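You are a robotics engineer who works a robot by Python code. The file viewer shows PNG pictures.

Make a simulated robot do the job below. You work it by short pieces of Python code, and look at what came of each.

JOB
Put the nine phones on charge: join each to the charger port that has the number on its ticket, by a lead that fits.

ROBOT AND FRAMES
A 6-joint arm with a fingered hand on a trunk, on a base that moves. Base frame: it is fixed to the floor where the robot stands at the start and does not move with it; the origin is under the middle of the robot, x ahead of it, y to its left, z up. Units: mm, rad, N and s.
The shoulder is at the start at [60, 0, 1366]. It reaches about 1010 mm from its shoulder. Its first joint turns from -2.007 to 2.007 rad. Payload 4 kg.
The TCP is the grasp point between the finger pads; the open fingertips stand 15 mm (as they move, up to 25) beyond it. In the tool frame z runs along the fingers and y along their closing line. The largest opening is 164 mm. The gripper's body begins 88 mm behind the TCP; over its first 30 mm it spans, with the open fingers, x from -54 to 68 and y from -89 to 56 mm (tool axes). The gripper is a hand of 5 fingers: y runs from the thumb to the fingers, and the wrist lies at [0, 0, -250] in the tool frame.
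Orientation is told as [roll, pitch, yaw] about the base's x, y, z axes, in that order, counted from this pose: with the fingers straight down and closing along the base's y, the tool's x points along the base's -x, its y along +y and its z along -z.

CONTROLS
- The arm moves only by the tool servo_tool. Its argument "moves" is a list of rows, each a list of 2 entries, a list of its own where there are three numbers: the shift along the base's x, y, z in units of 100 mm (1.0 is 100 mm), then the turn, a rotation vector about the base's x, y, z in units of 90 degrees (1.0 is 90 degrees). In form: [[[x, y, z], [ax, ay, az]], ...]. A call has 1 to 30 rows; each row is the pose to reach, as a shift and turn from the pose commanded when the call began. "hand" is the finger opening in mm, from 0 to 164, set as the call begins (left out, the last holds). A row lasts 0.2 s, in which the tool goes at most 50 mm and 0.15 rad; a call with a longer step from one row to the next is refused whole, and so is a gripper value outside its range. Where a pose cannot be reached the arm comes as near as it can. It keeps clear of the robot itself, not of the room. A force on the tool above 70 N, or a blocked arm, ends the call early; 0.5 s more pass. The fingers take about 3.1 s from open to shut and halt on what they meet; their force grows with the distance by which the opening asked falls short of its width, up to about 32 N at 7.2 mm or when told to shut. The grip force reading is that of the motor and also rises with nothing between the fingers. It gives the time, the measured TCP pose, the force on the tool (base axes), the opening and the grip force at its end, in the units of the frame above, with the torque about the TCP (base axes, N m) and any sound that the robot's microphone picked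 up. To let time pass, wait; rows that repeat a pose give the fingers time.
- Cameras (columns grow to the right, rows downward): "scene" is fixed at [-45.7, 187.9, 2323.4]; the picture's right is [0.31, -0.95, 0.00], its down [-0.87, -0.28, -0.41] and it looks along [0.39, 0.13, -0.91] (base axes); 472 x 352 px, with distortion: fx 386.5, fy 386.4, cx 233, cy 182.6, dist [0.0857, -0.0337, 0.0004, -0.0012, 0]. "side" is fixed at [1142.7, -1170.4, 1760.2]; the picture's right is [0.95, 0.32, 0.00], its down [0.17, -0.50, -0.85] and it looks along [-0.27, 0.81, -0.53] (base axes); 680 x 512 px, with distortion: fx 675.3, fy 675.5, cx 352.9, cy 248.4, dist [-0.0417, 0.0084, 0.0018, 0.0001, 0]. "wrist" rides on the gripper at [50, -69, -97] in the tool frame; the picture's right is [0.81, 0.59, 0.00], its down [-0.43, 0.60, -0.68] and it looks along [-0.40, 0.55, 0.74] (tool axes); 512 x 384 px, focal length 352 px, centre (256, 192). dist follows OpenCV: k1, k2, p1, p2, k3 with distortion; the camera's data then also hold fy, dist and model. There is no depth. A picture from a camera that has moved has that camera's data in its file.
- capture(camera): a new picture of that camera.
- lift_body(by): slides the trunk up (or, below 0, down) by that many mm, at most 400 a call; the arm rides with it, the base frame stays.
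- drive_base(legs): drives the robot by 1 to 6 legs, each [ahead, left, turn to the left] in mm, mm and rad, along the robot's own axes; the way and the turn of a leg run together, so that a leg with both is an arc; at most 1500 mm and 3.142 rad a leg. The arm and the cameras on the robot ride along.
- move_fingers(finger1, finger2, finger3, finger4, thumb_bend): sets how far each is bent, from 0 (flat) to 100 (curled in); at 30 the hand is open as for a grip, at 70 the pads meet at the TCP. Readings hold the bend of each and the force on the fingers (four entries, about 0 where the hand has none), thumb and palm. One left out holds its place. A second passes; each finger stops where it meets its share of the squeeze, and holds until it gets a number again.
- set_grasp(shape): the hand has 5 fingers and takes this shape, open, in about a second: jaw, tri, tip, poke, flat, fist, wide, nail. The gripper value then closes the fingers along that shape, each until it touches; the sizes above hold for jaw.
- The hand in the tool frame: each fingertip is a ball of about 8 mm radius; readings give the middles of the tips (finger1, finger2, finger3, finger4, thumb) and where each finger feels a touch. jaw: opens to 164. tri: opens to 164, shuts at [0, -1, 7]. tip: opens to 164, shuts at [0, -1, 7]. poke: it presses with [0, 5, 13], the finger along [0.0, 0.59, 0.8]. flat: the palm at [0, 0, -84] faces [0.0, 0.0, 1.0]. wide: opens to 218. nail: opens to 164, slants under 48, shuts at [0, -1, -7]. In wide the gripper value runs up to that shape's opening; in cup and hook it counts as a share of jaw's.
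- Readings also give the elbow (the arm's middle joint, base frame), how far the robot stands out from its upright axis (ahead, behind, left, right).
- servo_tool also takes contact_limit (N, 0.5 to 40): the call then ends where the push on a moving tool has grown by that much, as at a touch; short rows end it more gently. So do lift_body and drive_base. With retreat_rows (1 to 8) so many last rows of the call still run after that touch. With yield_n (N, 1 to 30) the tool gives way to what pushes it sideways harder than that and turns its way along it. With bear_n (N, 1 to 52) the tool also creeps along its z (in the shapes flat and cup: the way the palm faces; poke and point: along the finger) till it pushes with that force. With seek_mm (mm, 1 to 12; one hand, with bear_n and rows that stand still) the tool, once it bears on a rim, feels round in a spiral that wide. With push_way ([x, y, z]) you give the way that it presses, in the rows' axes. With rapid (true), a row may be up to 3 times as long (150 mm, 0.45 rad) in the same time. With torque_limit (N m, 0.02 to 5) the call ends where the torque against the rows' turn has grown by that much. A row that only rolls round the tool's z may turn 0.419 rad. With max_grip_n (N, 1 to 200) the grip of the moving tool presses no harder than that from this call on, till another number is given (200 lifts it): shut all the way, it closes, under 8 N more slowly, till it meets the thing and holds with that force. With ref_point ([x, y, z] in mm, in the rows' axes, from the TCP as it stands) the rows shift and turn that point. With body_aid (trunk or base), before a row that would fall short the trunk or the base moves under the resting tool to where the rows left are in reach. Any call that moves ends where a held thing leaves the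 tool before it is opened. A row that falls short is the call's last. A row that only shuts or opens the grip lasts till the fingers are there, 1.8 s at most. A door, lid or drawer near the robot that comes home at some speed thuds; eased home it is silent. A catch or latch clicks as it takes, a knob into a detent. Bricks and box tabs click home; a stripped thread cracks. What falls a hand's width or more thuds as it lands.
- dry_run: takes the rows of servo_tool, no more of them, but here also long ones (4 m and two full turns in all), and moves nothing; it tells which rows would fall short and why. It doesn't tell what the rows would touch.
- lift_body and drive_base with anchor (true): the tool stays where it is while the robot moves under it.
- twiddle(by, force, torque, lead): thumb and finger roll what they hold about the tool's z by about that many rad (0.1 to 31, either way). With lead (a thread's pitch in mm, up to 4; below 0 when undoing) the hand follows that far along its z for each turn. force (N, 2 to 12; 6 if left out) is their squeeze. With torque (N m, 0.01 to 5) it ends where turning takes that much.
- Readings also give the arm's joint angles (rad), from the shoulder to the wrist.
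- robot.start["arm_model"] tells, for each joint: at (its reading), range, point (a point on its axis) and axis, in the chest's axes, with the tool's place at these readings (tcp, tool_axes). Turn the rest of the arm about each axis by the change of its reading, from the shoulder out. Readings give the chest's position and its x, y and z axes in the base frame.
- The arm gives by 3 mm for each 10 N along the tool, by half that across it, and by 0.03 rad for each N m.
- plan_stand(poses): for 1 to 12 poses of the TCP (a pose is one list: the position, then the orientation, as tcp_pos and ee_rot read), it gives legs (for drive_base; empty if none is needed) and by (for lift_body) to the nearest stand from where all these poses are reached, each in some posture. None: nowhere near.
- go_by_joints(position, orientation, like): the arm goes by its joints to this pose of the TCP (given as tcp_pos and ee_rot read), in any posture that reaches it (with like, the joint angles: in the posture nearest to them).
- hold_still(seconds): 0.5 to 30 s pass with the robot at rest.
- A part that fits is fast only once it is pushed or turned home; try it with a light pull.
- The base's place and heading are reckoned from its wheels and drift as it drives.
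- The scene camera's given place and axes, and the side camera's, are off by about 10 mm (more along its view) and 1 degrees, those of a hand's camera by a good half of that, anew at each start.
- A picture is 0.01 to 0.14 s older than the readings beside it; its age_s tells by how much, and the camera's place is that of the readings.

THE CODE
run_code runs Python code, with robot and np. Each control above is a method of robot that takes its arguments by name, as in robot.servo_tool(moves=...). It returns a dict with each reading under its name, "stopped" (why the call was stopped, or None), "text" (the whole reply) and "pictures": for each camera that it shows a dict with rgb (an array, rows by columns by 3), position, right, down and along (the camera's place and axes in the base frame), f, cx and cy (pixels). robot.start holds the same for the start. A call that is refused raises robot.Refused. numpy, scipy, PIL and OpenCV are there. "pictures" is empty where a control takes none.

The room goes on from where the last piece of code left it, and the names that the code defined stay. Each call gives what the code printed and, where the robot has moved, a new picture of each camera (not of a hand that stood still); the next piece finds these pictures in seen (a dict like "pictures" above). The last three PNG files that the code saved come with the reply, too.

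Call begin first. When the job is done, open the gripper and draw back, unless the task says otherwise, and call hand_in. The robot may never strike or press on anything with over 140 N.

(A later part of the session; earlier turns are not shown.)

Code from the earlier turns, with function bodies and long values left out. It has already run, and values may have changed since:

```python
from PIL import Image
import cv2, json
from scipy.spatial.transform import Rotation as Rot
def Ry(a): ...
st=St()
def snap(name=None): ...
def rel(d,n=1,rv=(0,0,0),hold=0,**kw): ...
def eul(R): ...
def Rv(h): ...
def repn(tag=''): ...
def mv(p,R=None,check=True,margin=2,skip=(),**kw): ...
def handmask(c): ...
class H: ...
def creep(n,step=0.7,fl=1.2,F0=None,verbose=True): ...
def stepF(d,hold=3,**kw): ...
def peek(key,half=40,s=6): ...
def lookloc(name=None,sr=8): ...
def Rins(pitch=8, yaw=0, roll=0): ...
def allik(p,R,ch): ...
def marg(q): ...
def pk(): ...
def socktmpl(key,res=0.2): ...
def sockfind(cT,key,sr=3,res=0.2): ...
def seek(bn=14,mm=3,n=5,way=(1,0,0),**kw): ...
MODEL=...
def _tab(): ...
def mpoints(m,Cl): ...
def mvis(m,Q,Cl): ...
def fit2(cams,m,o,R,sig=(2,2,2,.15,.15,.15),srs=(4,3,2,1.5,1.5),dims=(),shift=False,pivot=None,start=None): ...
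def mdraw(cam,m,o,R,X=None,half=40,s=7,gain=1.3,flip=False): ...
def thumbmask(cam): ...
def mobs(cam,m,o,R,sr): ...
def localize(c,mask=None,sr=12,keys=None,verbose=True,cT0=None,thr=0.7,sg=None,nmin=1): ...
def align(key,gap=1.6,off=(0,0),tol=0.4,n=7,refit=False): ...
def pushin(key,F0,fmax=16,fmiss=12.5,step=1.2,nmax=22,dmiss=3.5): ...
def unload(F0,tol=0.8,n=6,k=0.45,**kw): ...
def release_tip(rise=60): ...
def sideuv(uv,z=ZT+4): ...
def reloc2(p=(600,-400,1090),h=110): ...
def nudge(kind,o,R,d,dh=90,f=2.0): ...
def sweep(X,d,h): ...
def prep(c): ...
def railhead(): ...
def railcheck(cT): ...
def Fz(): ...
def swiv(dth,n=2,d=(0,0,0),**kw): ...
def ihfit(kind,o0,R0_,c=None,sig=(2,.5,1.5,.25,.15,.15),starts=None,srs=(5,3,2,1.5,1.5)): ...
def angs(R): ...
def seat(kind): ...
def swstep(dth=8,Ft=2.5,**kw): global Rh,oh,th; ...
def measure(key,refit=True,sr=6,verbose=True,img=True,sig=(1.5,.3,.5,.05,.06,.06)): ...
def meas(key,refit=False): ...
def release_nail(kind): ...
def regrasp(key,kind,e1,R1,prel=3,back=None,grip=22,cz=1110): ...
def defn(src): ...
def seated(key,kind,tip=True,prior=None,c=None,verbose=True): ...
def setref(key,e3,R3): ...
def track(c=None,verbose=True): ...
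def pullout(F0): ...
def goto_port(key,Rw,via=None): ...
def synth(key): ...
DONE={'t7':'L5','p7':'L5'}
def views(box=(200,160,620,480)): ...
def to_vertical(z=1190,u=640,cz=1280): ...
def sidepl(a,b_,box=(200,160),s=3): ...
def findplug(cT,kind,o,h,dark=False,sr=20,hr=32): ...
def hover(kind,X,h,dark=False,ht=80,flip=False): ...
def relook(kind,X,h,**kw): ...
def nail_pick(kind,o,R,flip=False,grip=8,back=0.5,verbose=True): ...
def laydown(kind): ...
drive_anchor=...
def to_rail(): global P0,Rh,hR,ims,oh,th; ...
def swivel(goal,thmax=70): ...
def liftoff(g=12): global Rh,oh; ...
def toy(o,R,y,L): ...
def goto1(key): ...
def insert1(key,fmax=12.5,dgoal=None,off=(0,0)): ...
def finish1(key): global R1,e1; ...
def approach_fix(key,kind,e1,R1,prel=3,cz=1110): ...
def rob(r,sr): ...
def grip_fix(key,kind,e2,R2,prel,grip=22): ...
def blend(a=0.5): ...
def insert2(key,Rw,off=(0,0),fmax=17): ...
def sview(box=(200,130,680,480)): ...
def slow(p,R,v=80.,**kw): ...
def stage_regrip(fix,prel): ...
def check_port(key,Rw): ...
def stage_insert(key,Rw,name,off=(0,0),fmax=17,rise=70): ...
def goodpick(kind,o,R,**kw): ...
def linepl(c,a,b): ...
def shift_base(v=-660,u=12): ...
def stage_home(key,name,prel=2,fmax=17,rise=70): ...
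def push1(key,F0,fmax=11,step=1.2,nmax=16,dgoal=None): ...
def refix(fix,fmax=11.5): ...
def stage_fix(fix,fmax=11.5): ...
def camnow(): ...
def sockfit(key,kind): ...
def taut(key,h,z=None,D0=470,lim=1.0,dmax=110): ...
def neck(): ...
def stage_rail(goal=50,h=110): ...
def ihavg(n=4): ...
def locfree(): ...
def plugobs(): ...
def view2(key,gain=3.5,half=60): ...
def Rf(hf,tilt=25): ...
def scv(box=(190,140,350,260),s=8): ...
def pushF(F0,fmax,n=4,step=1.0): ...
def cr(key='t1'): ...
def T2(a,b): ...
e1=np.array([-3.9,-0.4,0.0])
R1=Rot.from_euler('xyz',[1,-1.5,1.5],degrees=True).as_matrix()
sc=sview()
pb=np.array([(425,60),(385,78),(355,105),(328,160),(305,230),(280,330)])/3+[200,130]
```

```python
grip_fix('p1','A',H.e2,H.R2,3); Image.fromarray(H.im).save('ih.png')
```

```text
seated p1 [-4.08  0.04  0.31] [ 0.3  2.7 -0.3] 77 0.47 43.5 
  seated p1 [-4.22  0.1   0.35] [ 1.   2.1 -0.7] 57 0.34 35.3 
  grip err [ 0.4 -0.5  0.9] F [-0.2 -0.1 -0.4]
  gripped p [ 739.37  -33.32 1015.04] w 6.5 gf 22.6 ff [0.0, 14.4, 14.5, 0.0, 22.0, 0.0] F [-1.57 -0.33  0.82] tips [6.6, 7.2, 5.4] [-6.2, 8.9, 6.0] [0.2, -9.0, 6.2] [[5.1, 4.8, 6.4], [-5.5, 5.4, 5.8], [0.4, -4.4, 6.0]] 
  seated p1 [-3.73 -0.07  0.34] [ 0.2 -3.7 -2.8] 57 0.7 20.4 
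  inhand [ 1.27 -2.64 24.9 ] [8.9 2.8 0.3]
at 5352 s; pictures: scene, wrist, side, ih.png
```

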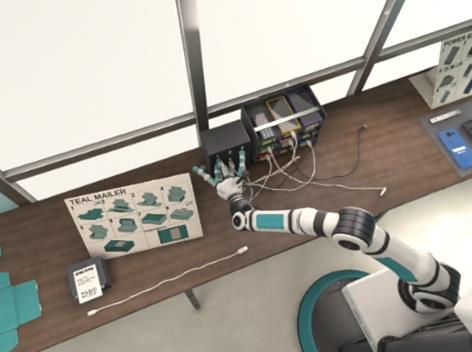

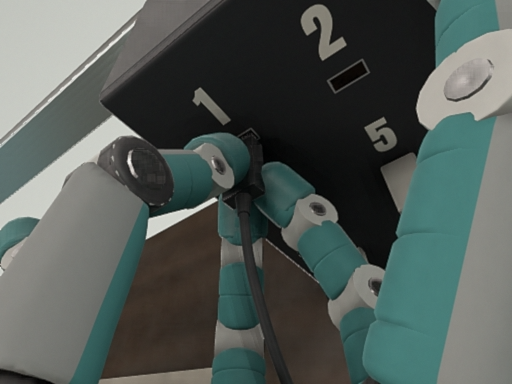

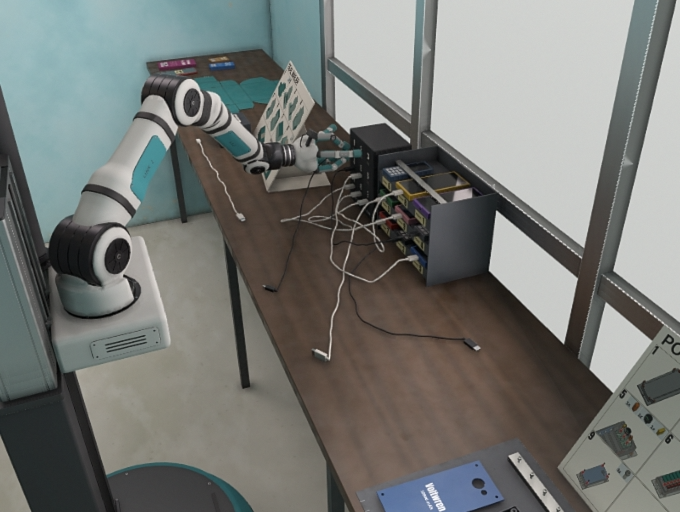

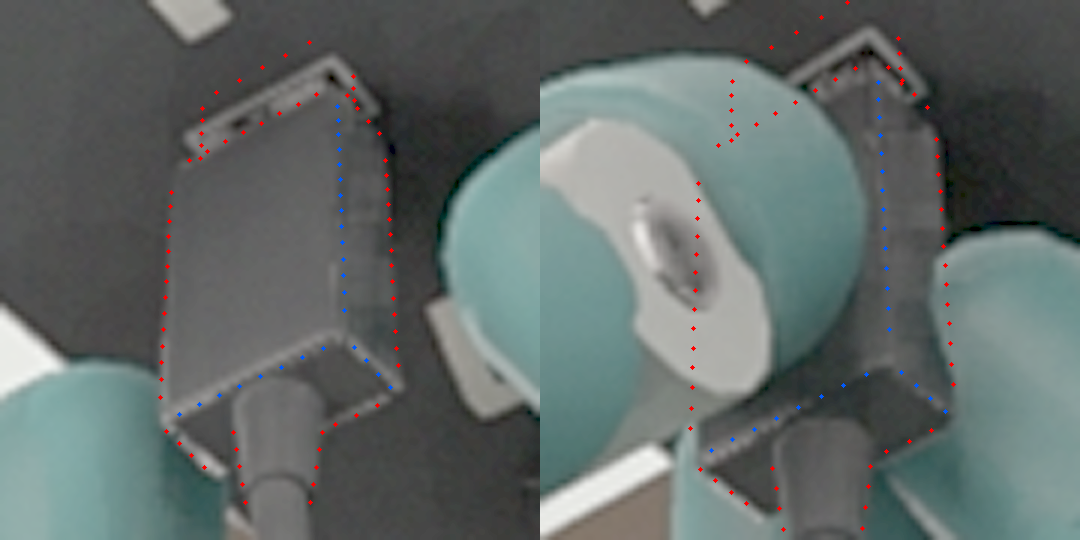

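```python
e3=np.array([-3.85,0.0,0.35]); R3=Rot.from_euler('xyz',[0.3,-1.8,-1.8],degrees=True).as_matrix(); setref('p1',e3,R3); print('  inhand',H.o.round(2),eul(H.R@Rins(0)).round(1),H.sc0)
pullout(H.F0); track(); Image.fromarray(H.tim).save('ih.png')
for a in (0,-2): check_port('p6',Ry(np.radians(a)))
print(H.d)
```

```text
inhand [ 1.2  -2.64 24.78] [7.  1.8 0.3] 21.4
  pull [0.7, 5.0, 0.2, 0.1, 0.4, 0.2]
  track d [ 0.17 -0.11 -0.62] [-0.5  1.9 -0.9] 23.0 ref 21.4
  tool [0.3 5.1 2.8] 0.0 [-0.65  0.88  0.    1.72  0.73 -1.05  2.79] (5.2, 'rack', 'finger1.2')
  tool [0.2 3.1 2.8] 0.0 [-0.65  0.9   0.    1.71  0.71 -1.09  2.81] (6.1, 'rack', 'finger1.2')
[0.   0.   0.02 0.   0.   0.  ]
at 5359 s; pictures: scene, wrist, side, ih.png
```

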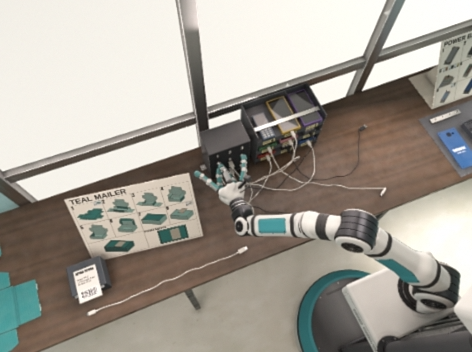

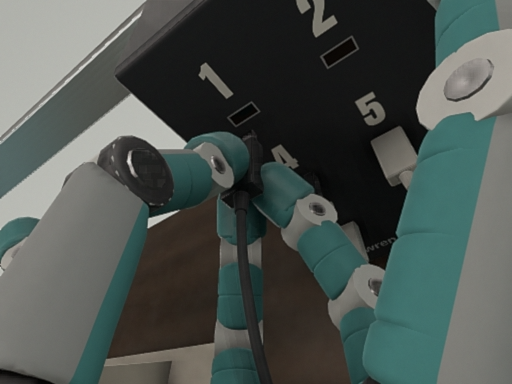

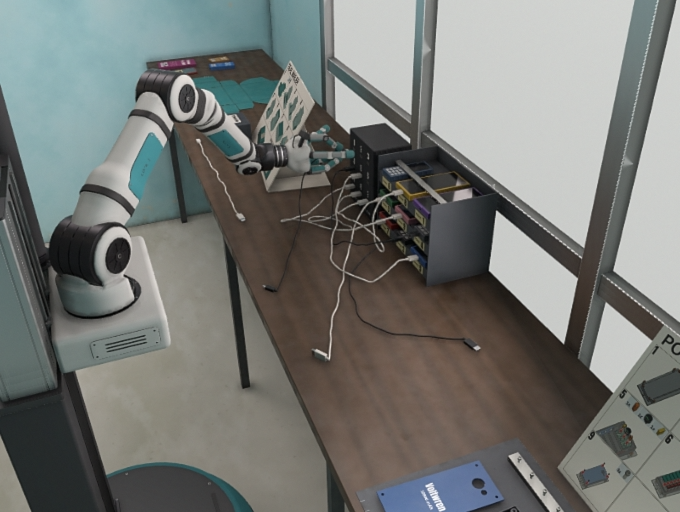

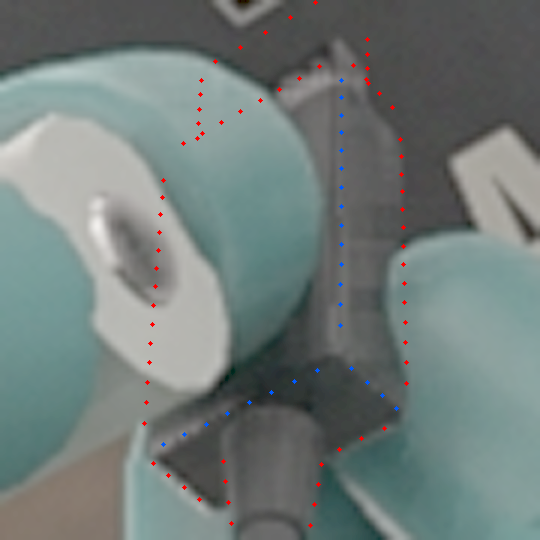

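```python
blend(0.5); Rw=Ry(np.radians(-1.5))
rel([-8,0,18],3,hold=1); goto_port('p6',Rw); sc=sview(); Image.fromarray((255*(cv2.resize(snap()['rgb'],None,fx=2,fy=2,interpolation=cv2.INTER_CUBIC)/255.)**(1/1.7)).astype(np.uint8)).save('w.png'); repn('')
```

```text
q [-0.682, 0.836, 0.0, 1.792, 0.759, -1.098, 2.801] F [ 0.  -0.1  0.2]
  loc ['p1', 'pd2', 'p3', 'p6', 'pd6'] rms 0.24 d [ 0.13 -0.23  0.57] [-0.05 -0.02 -0.05]
  tip-socket [-15.85  -2.01   6.48] eul [ 0.04 -1.23 -0.12]
 p [ 719.36 -136.97  965.74] w 6.2 gf 21.8 ff [0.0, 14.9, 14.5, 0.0, 20.1, 0.1] F [ 0.   -0.09  0.15] tips [6.6, 7.2, 5.4] [-6.1, 7.9, 6.5] [0.2, -9.0, 6.2] [[3.8, 4.0, 6.2], [-3.7, 5.0, 6.4], [-0.2, -5.8, 5.7]]
at 5369 s; pictures: scene, wrist, side, side.png, w.png
```

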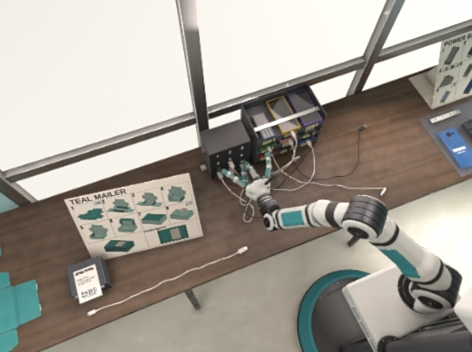

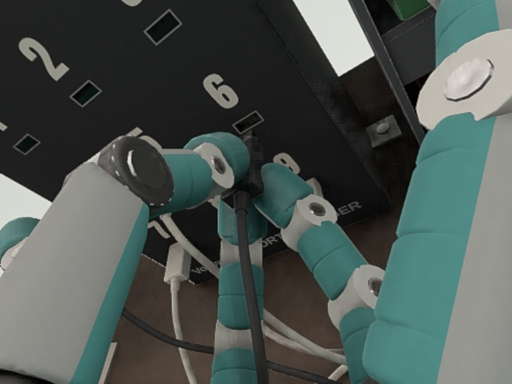

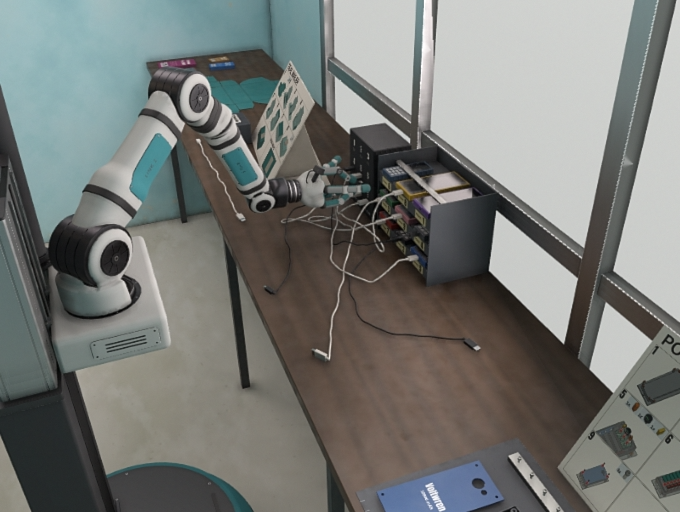

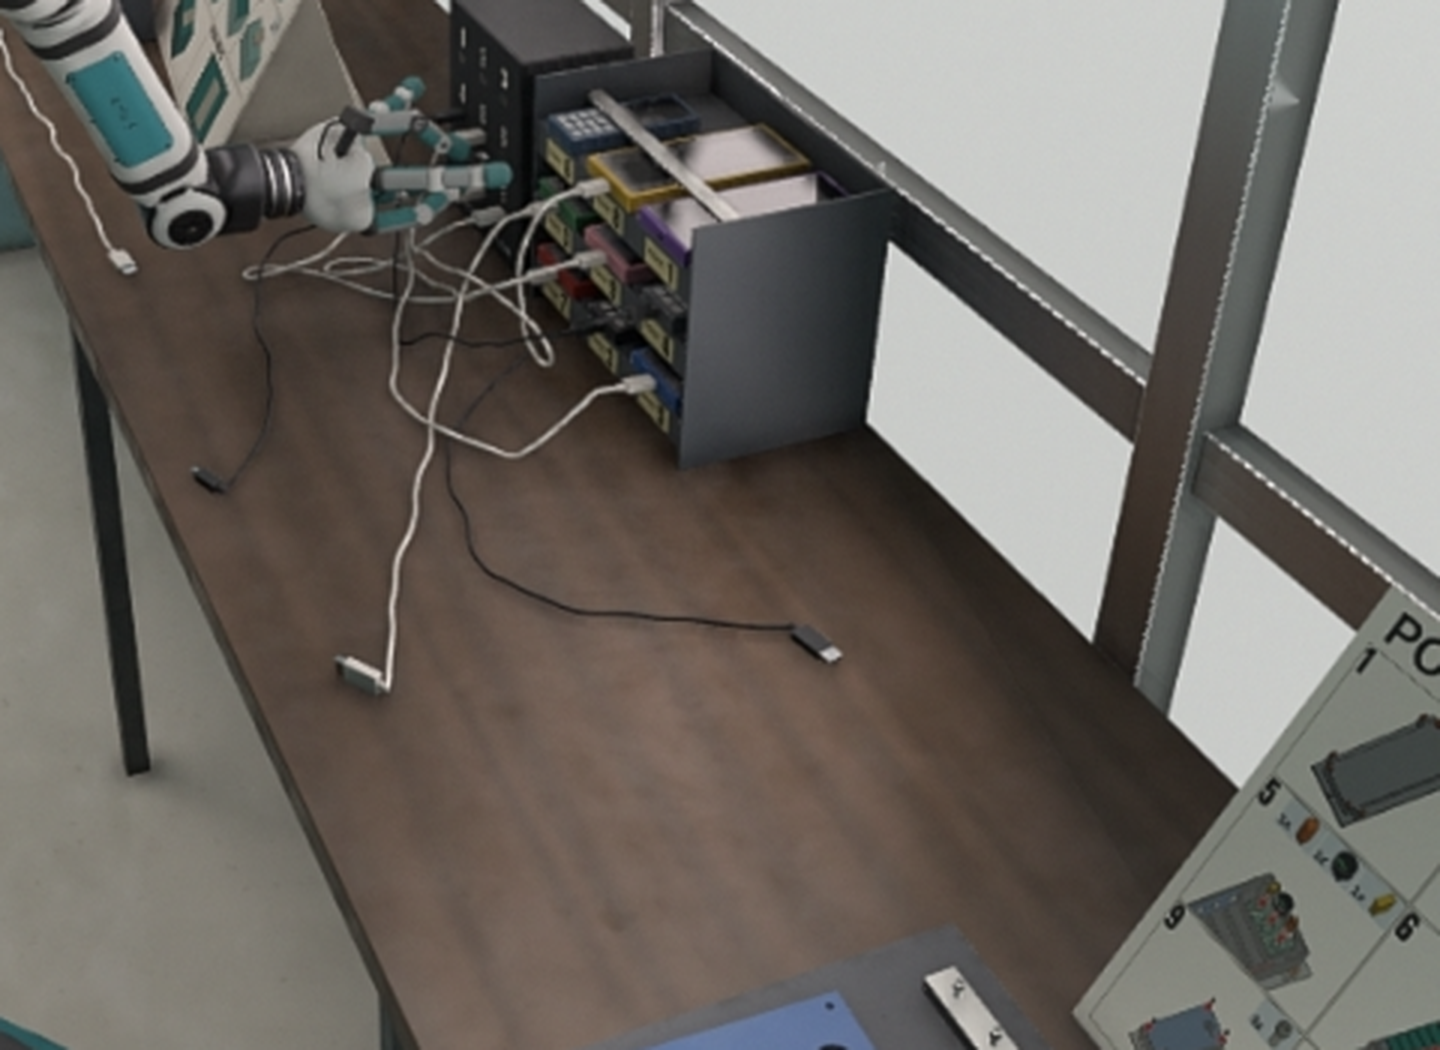

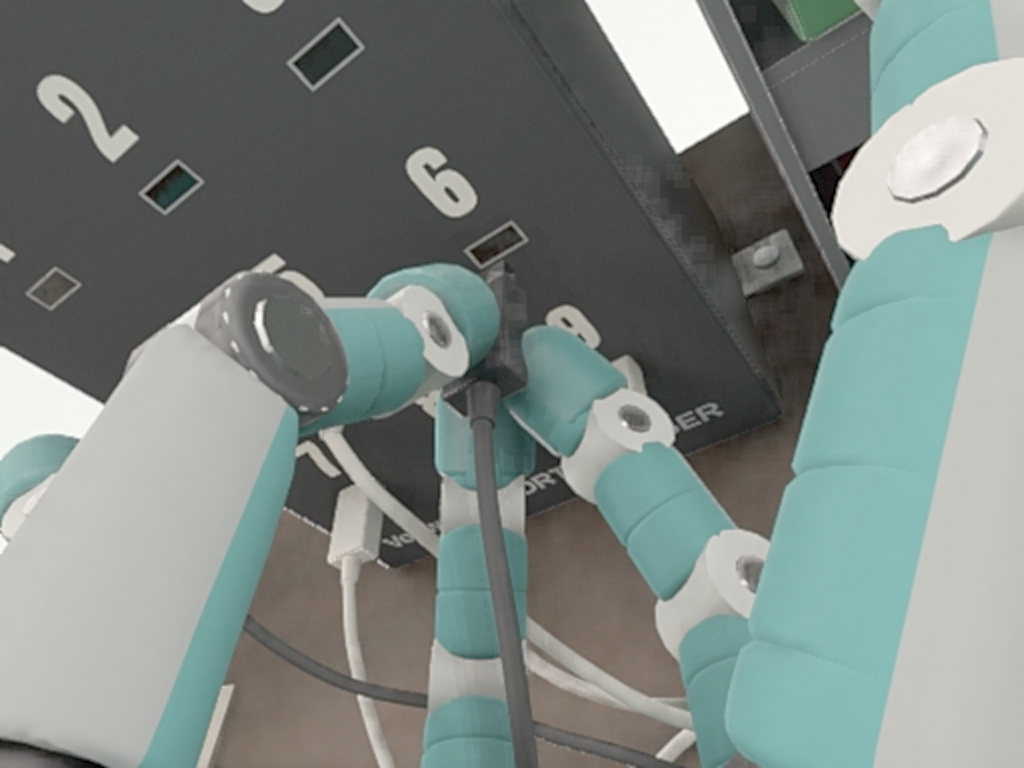

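```python
defn('''
def release_back(key):
    print(unload(H.F1,tol=1.2)); hand(22,6); rel([-2,0,4],2,hold=2,hand=32); rel([-3,0,6],2,hold=3,hand=44); still(0.5)
    e,R_=seated(key,H.kind,tip=False); Image.fromarray(H.sim).save('ih.png')
    rel([-25,0,12],5,hold=1,contact_limit=3); print(st.r['stopped'],Fz().round(1),st.r['finger forces']); return e
''')
e,F=insert2('p6',Rw,off=(0,0),fmax=17); track(); Image.fromarray(H.tim).save('ih.png'); print(e,F); repn('')
if e[0]>9.6: release_back('p6'); DONE['p6']='L8'; sc=sview()
```

```text
align [[-2.9, 0.8, -0.1], [-1.5, -0.3, 0.4]]
  F1 [-0.   0.1 -0.1] eul [-0.2 -1.7 -0.2] tool [-0.1  4.3  2.1]
   push 0.0,-0.6,1.4|0.1,-0.4,-0.3  1.7,-0.3,1.5|-0.3,-0.1,0.1  2.1,-0.2,1.4|-0.2,-0.1,0.5  2.6,-0.6,1.2|-1.5,0.5,1.3  3.0,0.9,1.4|-2.4,-0.1,0.4  4.7,-0.4,1.5|-4.0,-0.2,0.2  4.7,-0.6,1.5|-5.8,-0.2,0.7  6.2,-0.3,0.9|-7.4,0.2,1.8  6.6,-0.3,1.0|-8.6,-0.1,1.2  7.0,-0.6,1.3|-9.8,0.6,1.1  10.1,-0.0,1.2|-9.1,0.3,0.2  11.1,-0.2,1.7|-9.0,0.1,-0.1  11.8,0.3,1.6|-10.9,-1.1,-0.2  12.1,0.3,1.6|-13.4,-0.8,-0.2  12.2,0.2,1.6|-15.3,-0.9,0.1  12.8,0.4,1.4|-17.5,-0.1,-0.7
  track d [-1.3  -0.84 -0.17] [-0.5  0.6 -2.4] 20.3 ref 21.4
[12.82  0.39  1.37] [-17.47  -0.09  -0.66]
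 p [ 747.33 -135.11  958.94] w 6.2 gf 21.9 ff [0.1, 18.3, 17.8, 0.0, 24.2, 0.0] F [-17.5   -0.02  -0.73] tips [4.9, 8.4, 5.7] [-6.1, 7.9, 6.5] [-0.3, -9.5, 6.3] [[3.2, 4.9, 5.5], [-3.9, 5.1, 5.6], [0.0, -5.1, 5.9]] 
[-1.3   0.01 -0.4 ]
  seated p6 [0.88 0.3  0.33] [ 1.2  0.3 -0.2] 79 0.38 47.5 NO LOC
None [ 0.2 -0.   1.1] [0.1, 0.1, 0.1, 0.0, 0.1, 0.1]
at 5399 s; pictures: scene, wrist, side, ih.png, side.png
```

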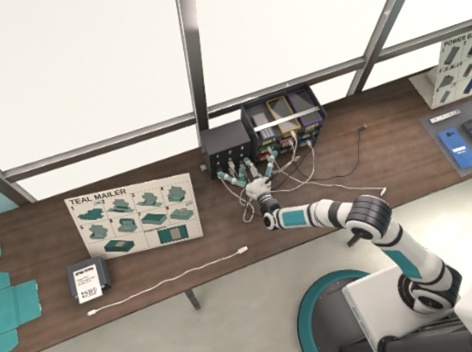

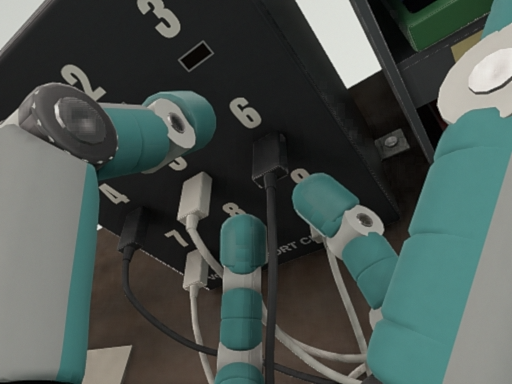

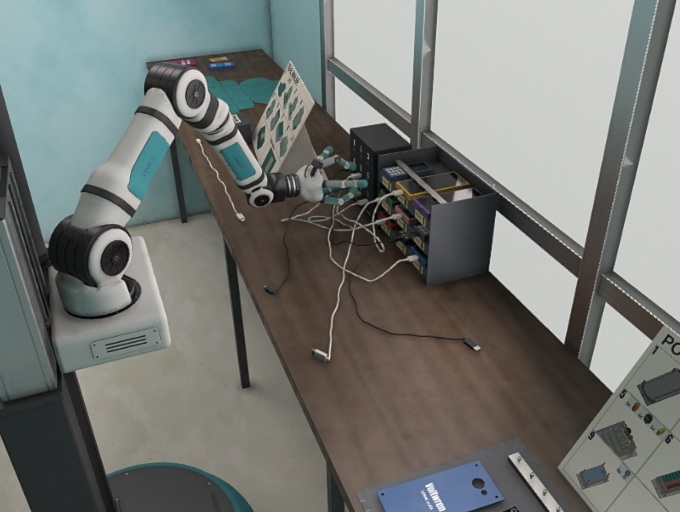

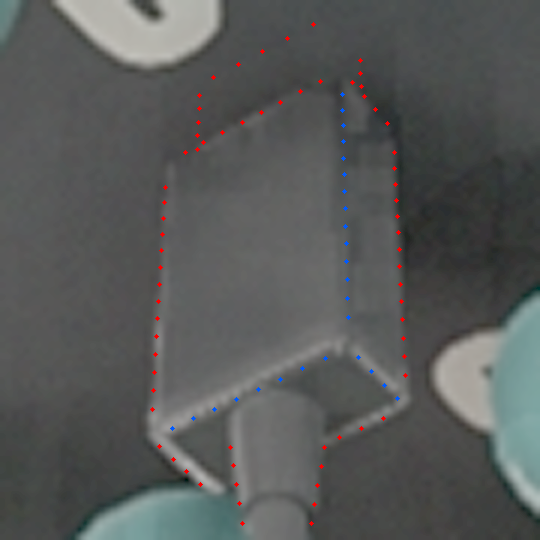

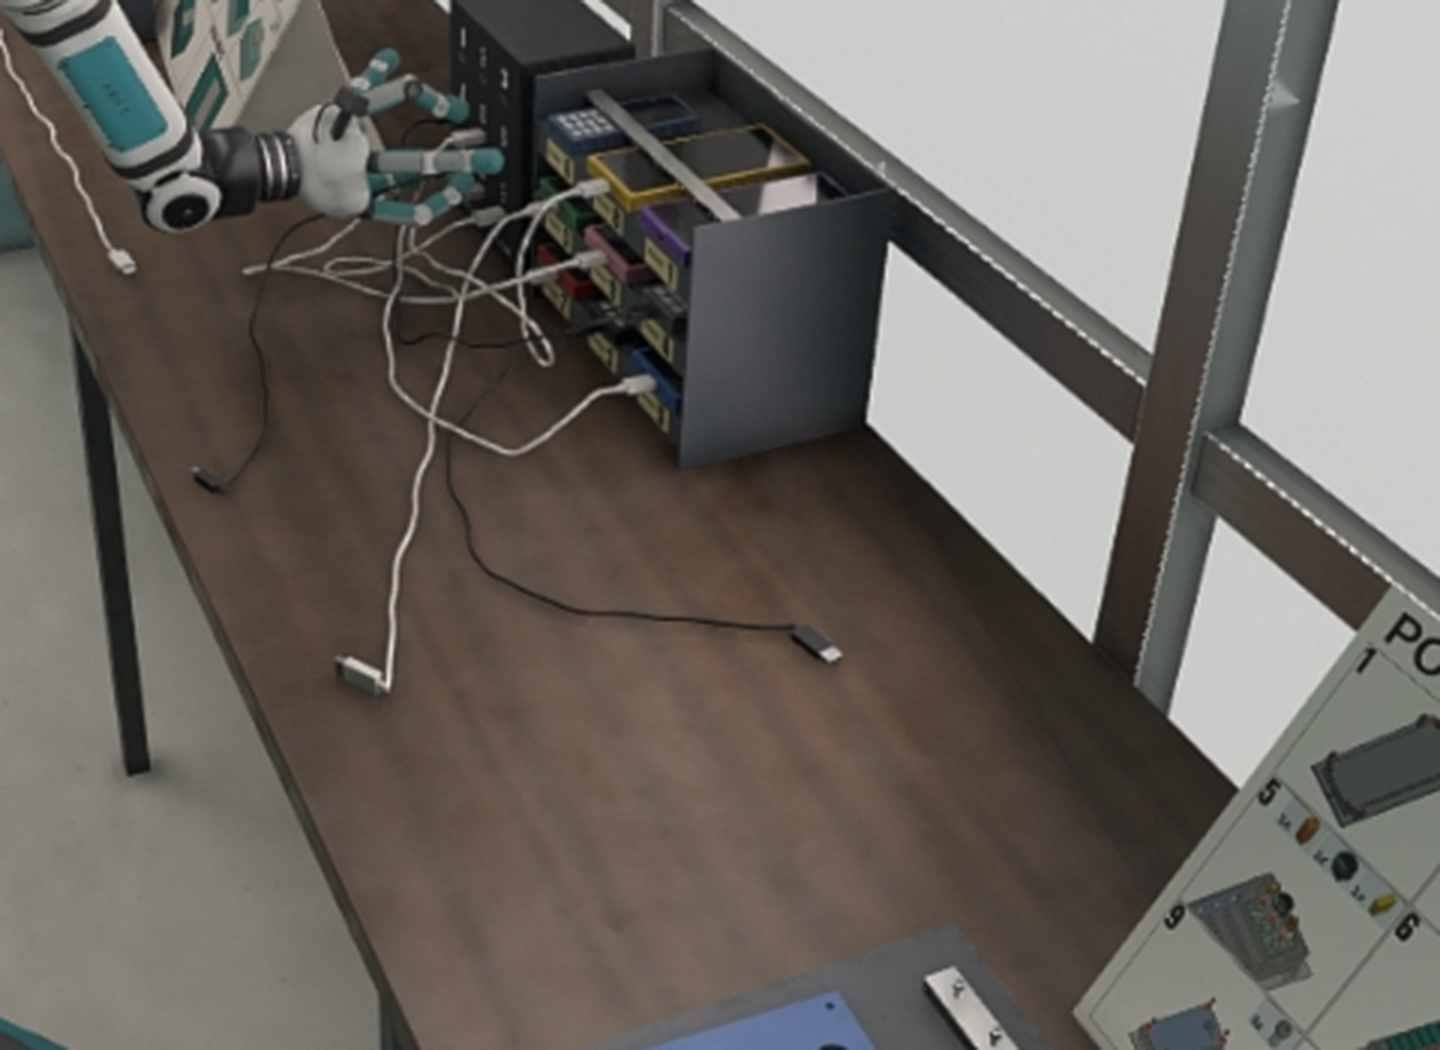

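```python
plugobs(); rel([-15,0,50],5,hold=1,contact_limit=3); print(st.r['stopped']); rel([-10,-30,70],5,hold=1,contact_limit=4); print(st.r['stopped'],Fz())
to_vertical(); sc=sview(); X,h=sidepl((222,490),(193,470),box=(200,130)); print(X,h)
```

```text
None
None [-0.01 -0.5   0.4 ]
vertical [0.017, 0.468, 0.0, 1.611, 0.005, 1.061, 1.569]
[ 420.17 -375.78  855.3 ] 112.00865542629607
at 5420 s; pictures: scene, wrist, side, side.png
```

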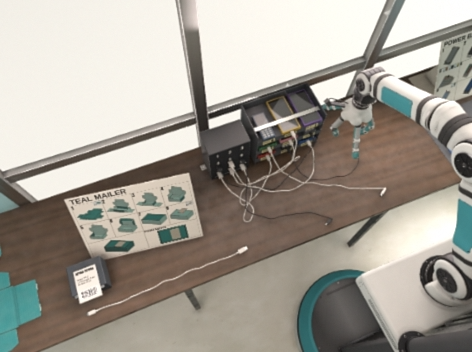

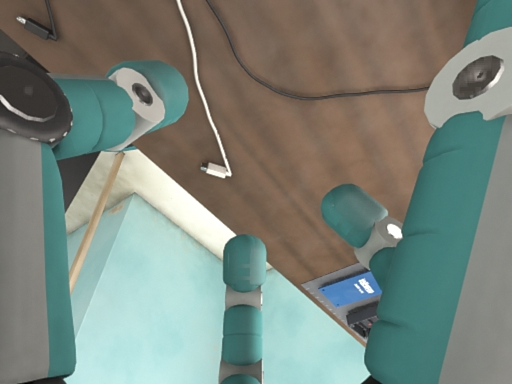

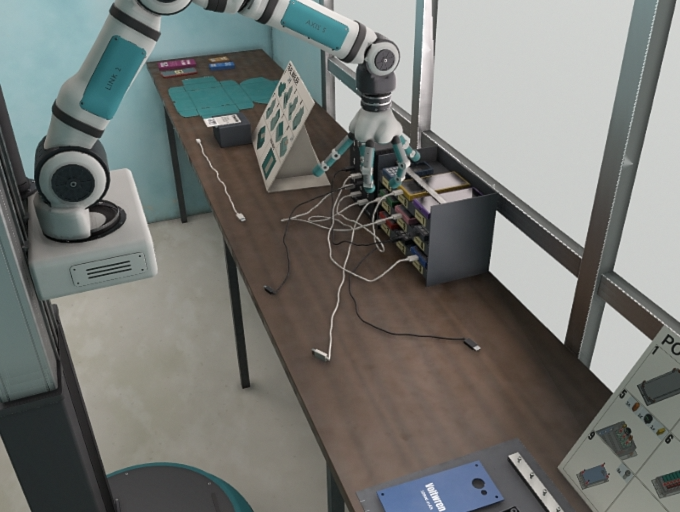

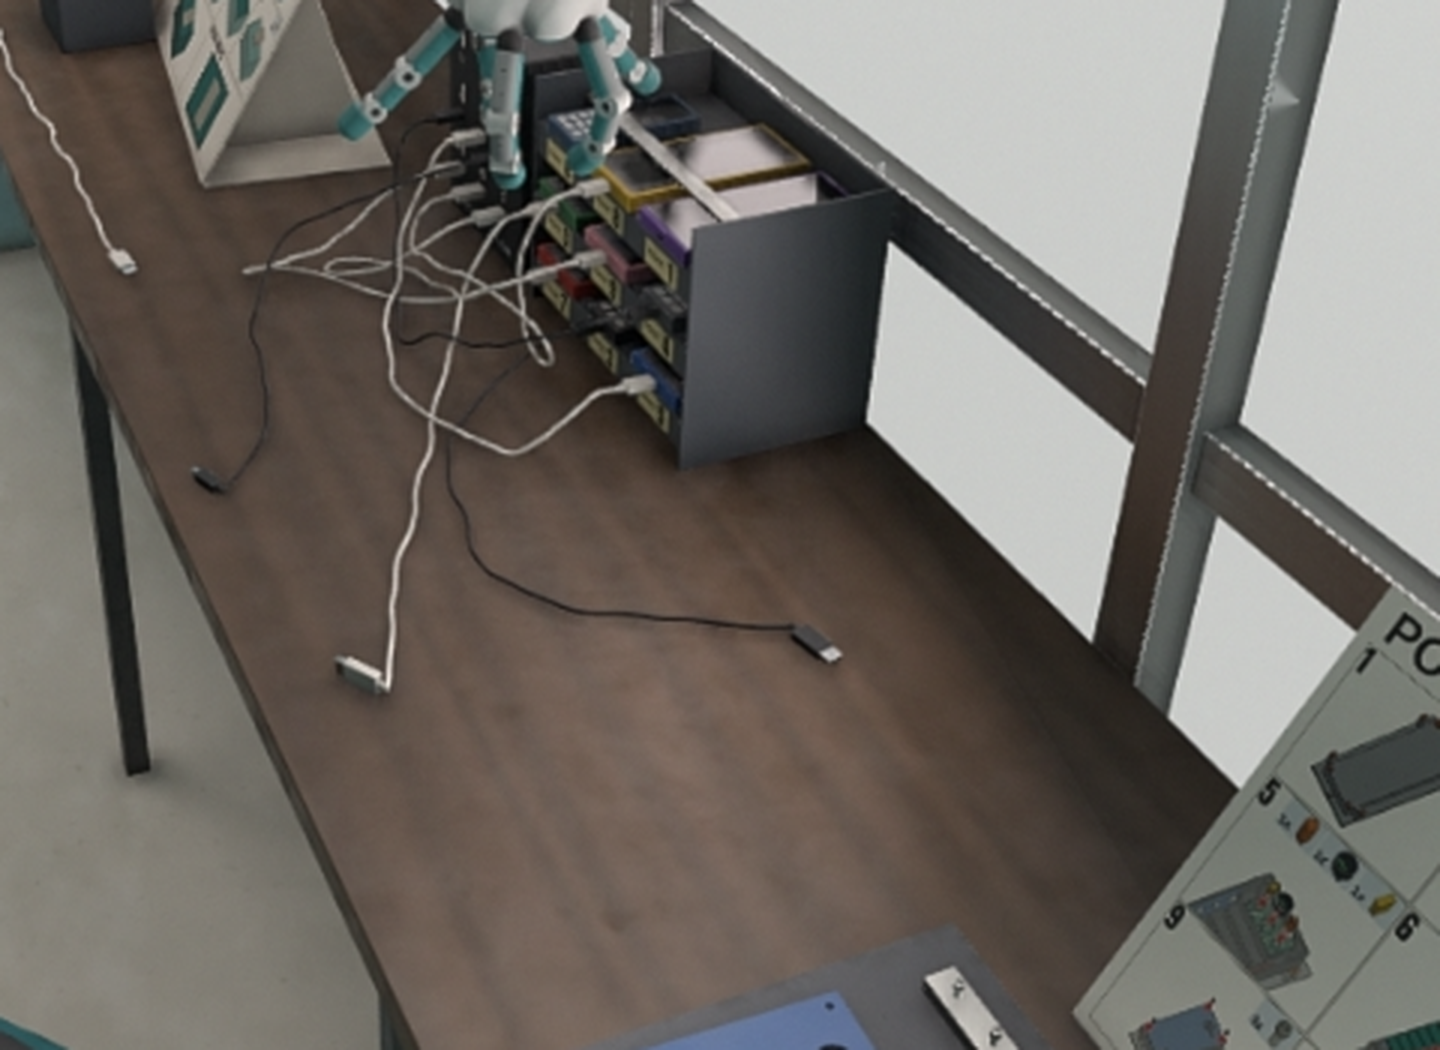

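```python
H.kind='B'; H.dark=True; H.bias=np.zeros(3); H.off=np.zeros(2); print(MODEL['B'])
mv([520,-420,1100],Rv(70)); o,R=hover('B',X,h); Image.fromarray(H.im).save('ih.png')
```

```text
{'L': 23.8, 'w': 11.0, 'h': 8.6, 'r': 0.9, 'l': 9.5, 'mw': 5.3, 'mh': 5.3, 'mr': 2.6, 'rl': 9.0, 'r1': 3.2, 'r2': 2.1, 'nonose': 0}
plug [ 420.7 -362.2  855.6] 110.3 92 0.52 54.8
at 5427 s; pictures: scene, wrist, side, ih.png
```

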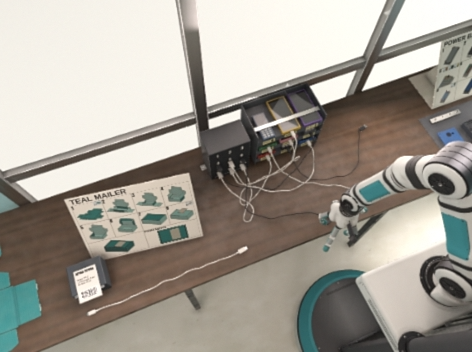

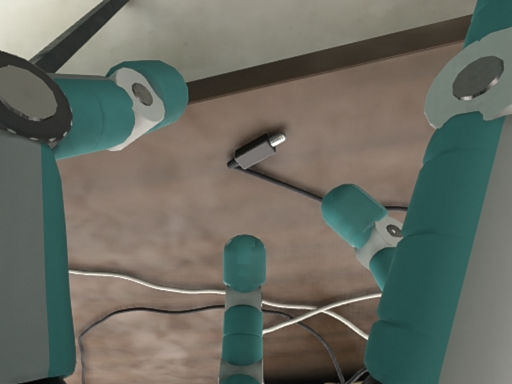

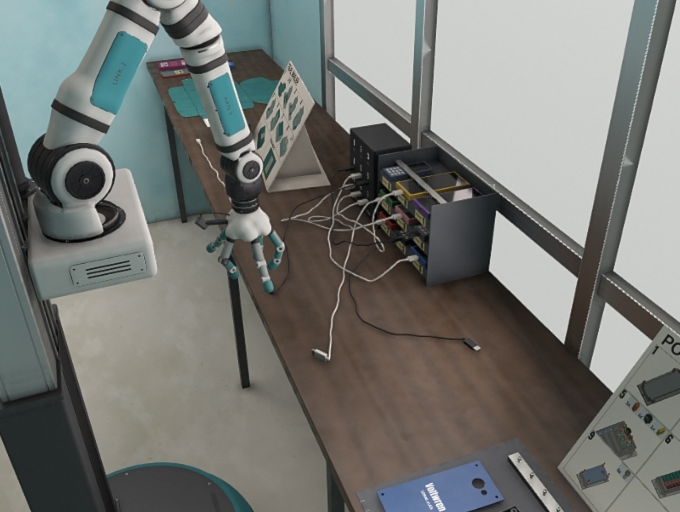

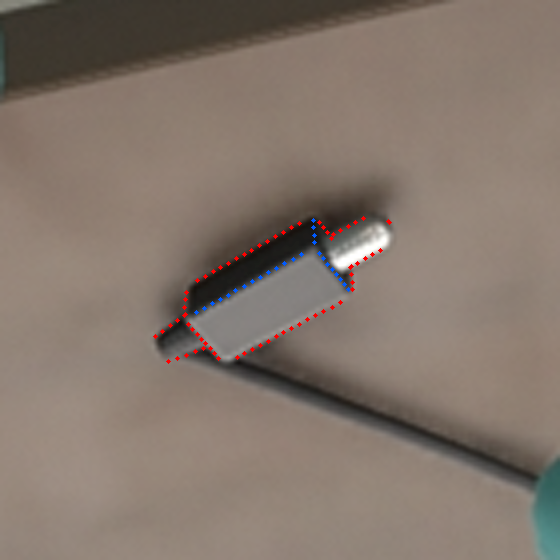

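```python
X0=o-12*R[:,0]; h0=eul(R)[2]
mv([470,-400,1060],Rv(40)); drive_anchor(15,-230)
mv([450,-380,1020],Rv(-60)); o,R=hover('B',X0,h0,flip=True); print(st.r['joint angles'])
ok=nail_pick('B',o,R,flip=True,back=-1.5); print(ok)
```

```text
base [  15.2  -221.82    0.6 ] 
plug [ 416.8 -361.1  855.6] 110.6 92 0.51 55.7
[0.419, 0.602, 0.0, 2.169, 0.026, 0.37, 2.353]
picked p [ 420.01 -371.21  876.04] w 9.9 gf 8.1 ff [0.1, 4.5, 3.7, 0.0, 7.7, 0.1] F [-0.15  0.28  0.02] tips [8.6, 10.0, -6.7] [-6.7, 10.8, -7.8] [-0.3, -12.2, -7.1] [[6.9, 4.1, -4.7], [-6.6, 4.9, -4.9], [-0.2, -6.7, -7.0]] 
True
at 5452 s; pictures: scene, wrist, side
```

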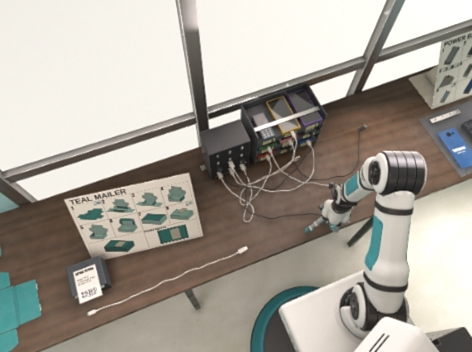

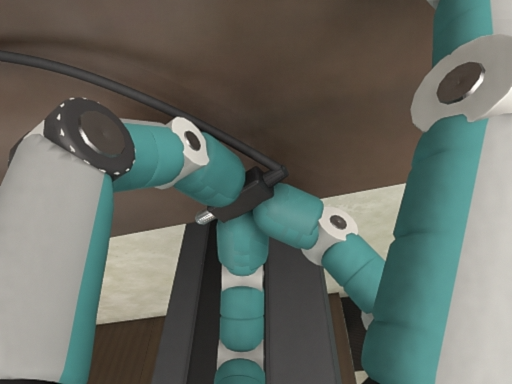

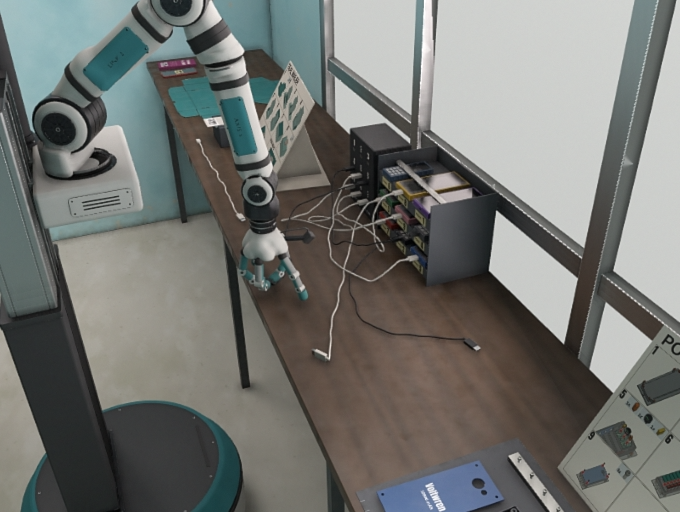

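```python
slow([440,-385,950],Rv(-60),v=60); slow([452,-400,950],Rv(10),v=60); slow([455,-415,930],Rv(78),v=60); slow([455,-425,885],Rv(78),v=50); laydown('B')
mv([455,-400,1000],Rv(10)); mv([455,-400,980],Rv(-85)); o,R=hover('B',np.array([455,-426]),-102); Image.fromarray(H.im).save('ih.png'); print(st.r['joint angles'])
```

```text
laid at 11.5
plug [ 449.8 -436.6  855.6] -95.2 85 0.65 35.7
[0.534, 0.667, 0.0, 2.023, 0.005, 0.452, 2.826]
at 5477 s; pictures: scene, wrist, side, ih.png
```

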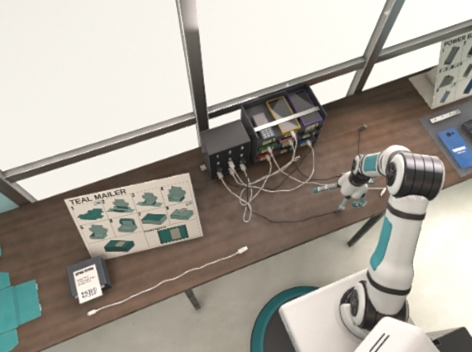

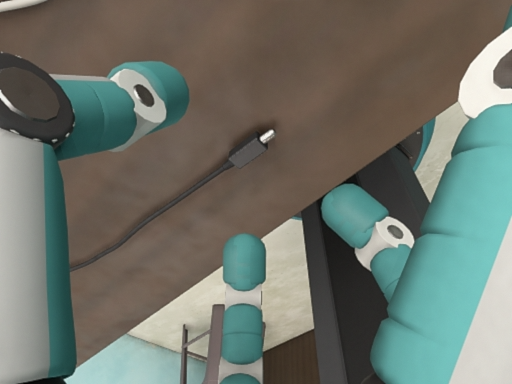

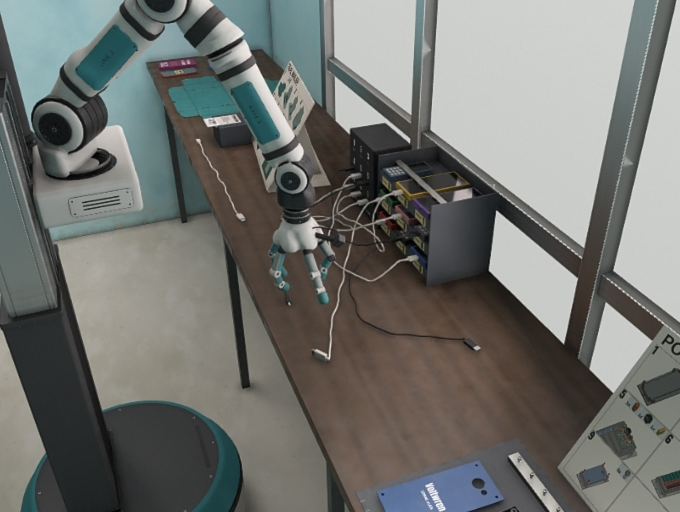

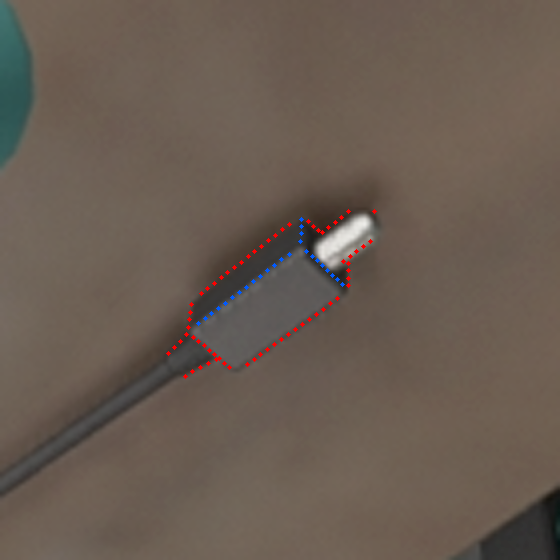

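```python
ok=goodpick('B',o,R,back=1.0); print(ok)
if ok:
    slow([470,-410,980],Rv(-80),v=60); slow([540,-380,1060],Rv(-20),v=70); drive_anchor(15,-489); slow([610,-330,1100],Rv(30),v=70); cc=reloc2((610,-300,1100),68); repn(''); sc=sview()
```

```text
picked p [ 449.14 -424.01  876.74] w 11.7 gf 8.2 ff [0.1, 3.1, 3.2, 0.0, 5.8, 0.1] F [-0.11 -0.35  0.06] tips [8.5, 10.9, -8.1] [-8.7, 10.9, -8.1] [-0.1, -12.5, -7.9] [[6.6, 4.7, -5.2], [-7.1, 5.0, -5.0], [-0.4, -7.9, -7.0]] 
  in hand [13.2 -0.6 -5.6] th -2 yaw 2 roll 8 24.1
True
base [  14.27 -490.12    1.01] 
  loc ['td1', 'tt9', 's1'] rms 0.15 d [-0.14 -0.8   0.33] [-0.01 -0.04 -0.2 ]
 p [ 610.99 -303.03 1100.91] w 11.0 gf 8.3 ff [0.0, 3.7, 3.5, 0.1, 7.5, 0.1] F [ 0.12  0.06 -0.06] tips [8.0, 10.1, -8.4] [-8.3, 9.8, -7.8] [-0.1, -12.5, -7.9] [[8.0, 4.1, -4.3], [-8.0, 4.3, -6.7], [0.2, -6.7, -7.3]]
at 5504 s; pictures: scene, wrist, side, ih.png, side.png
```

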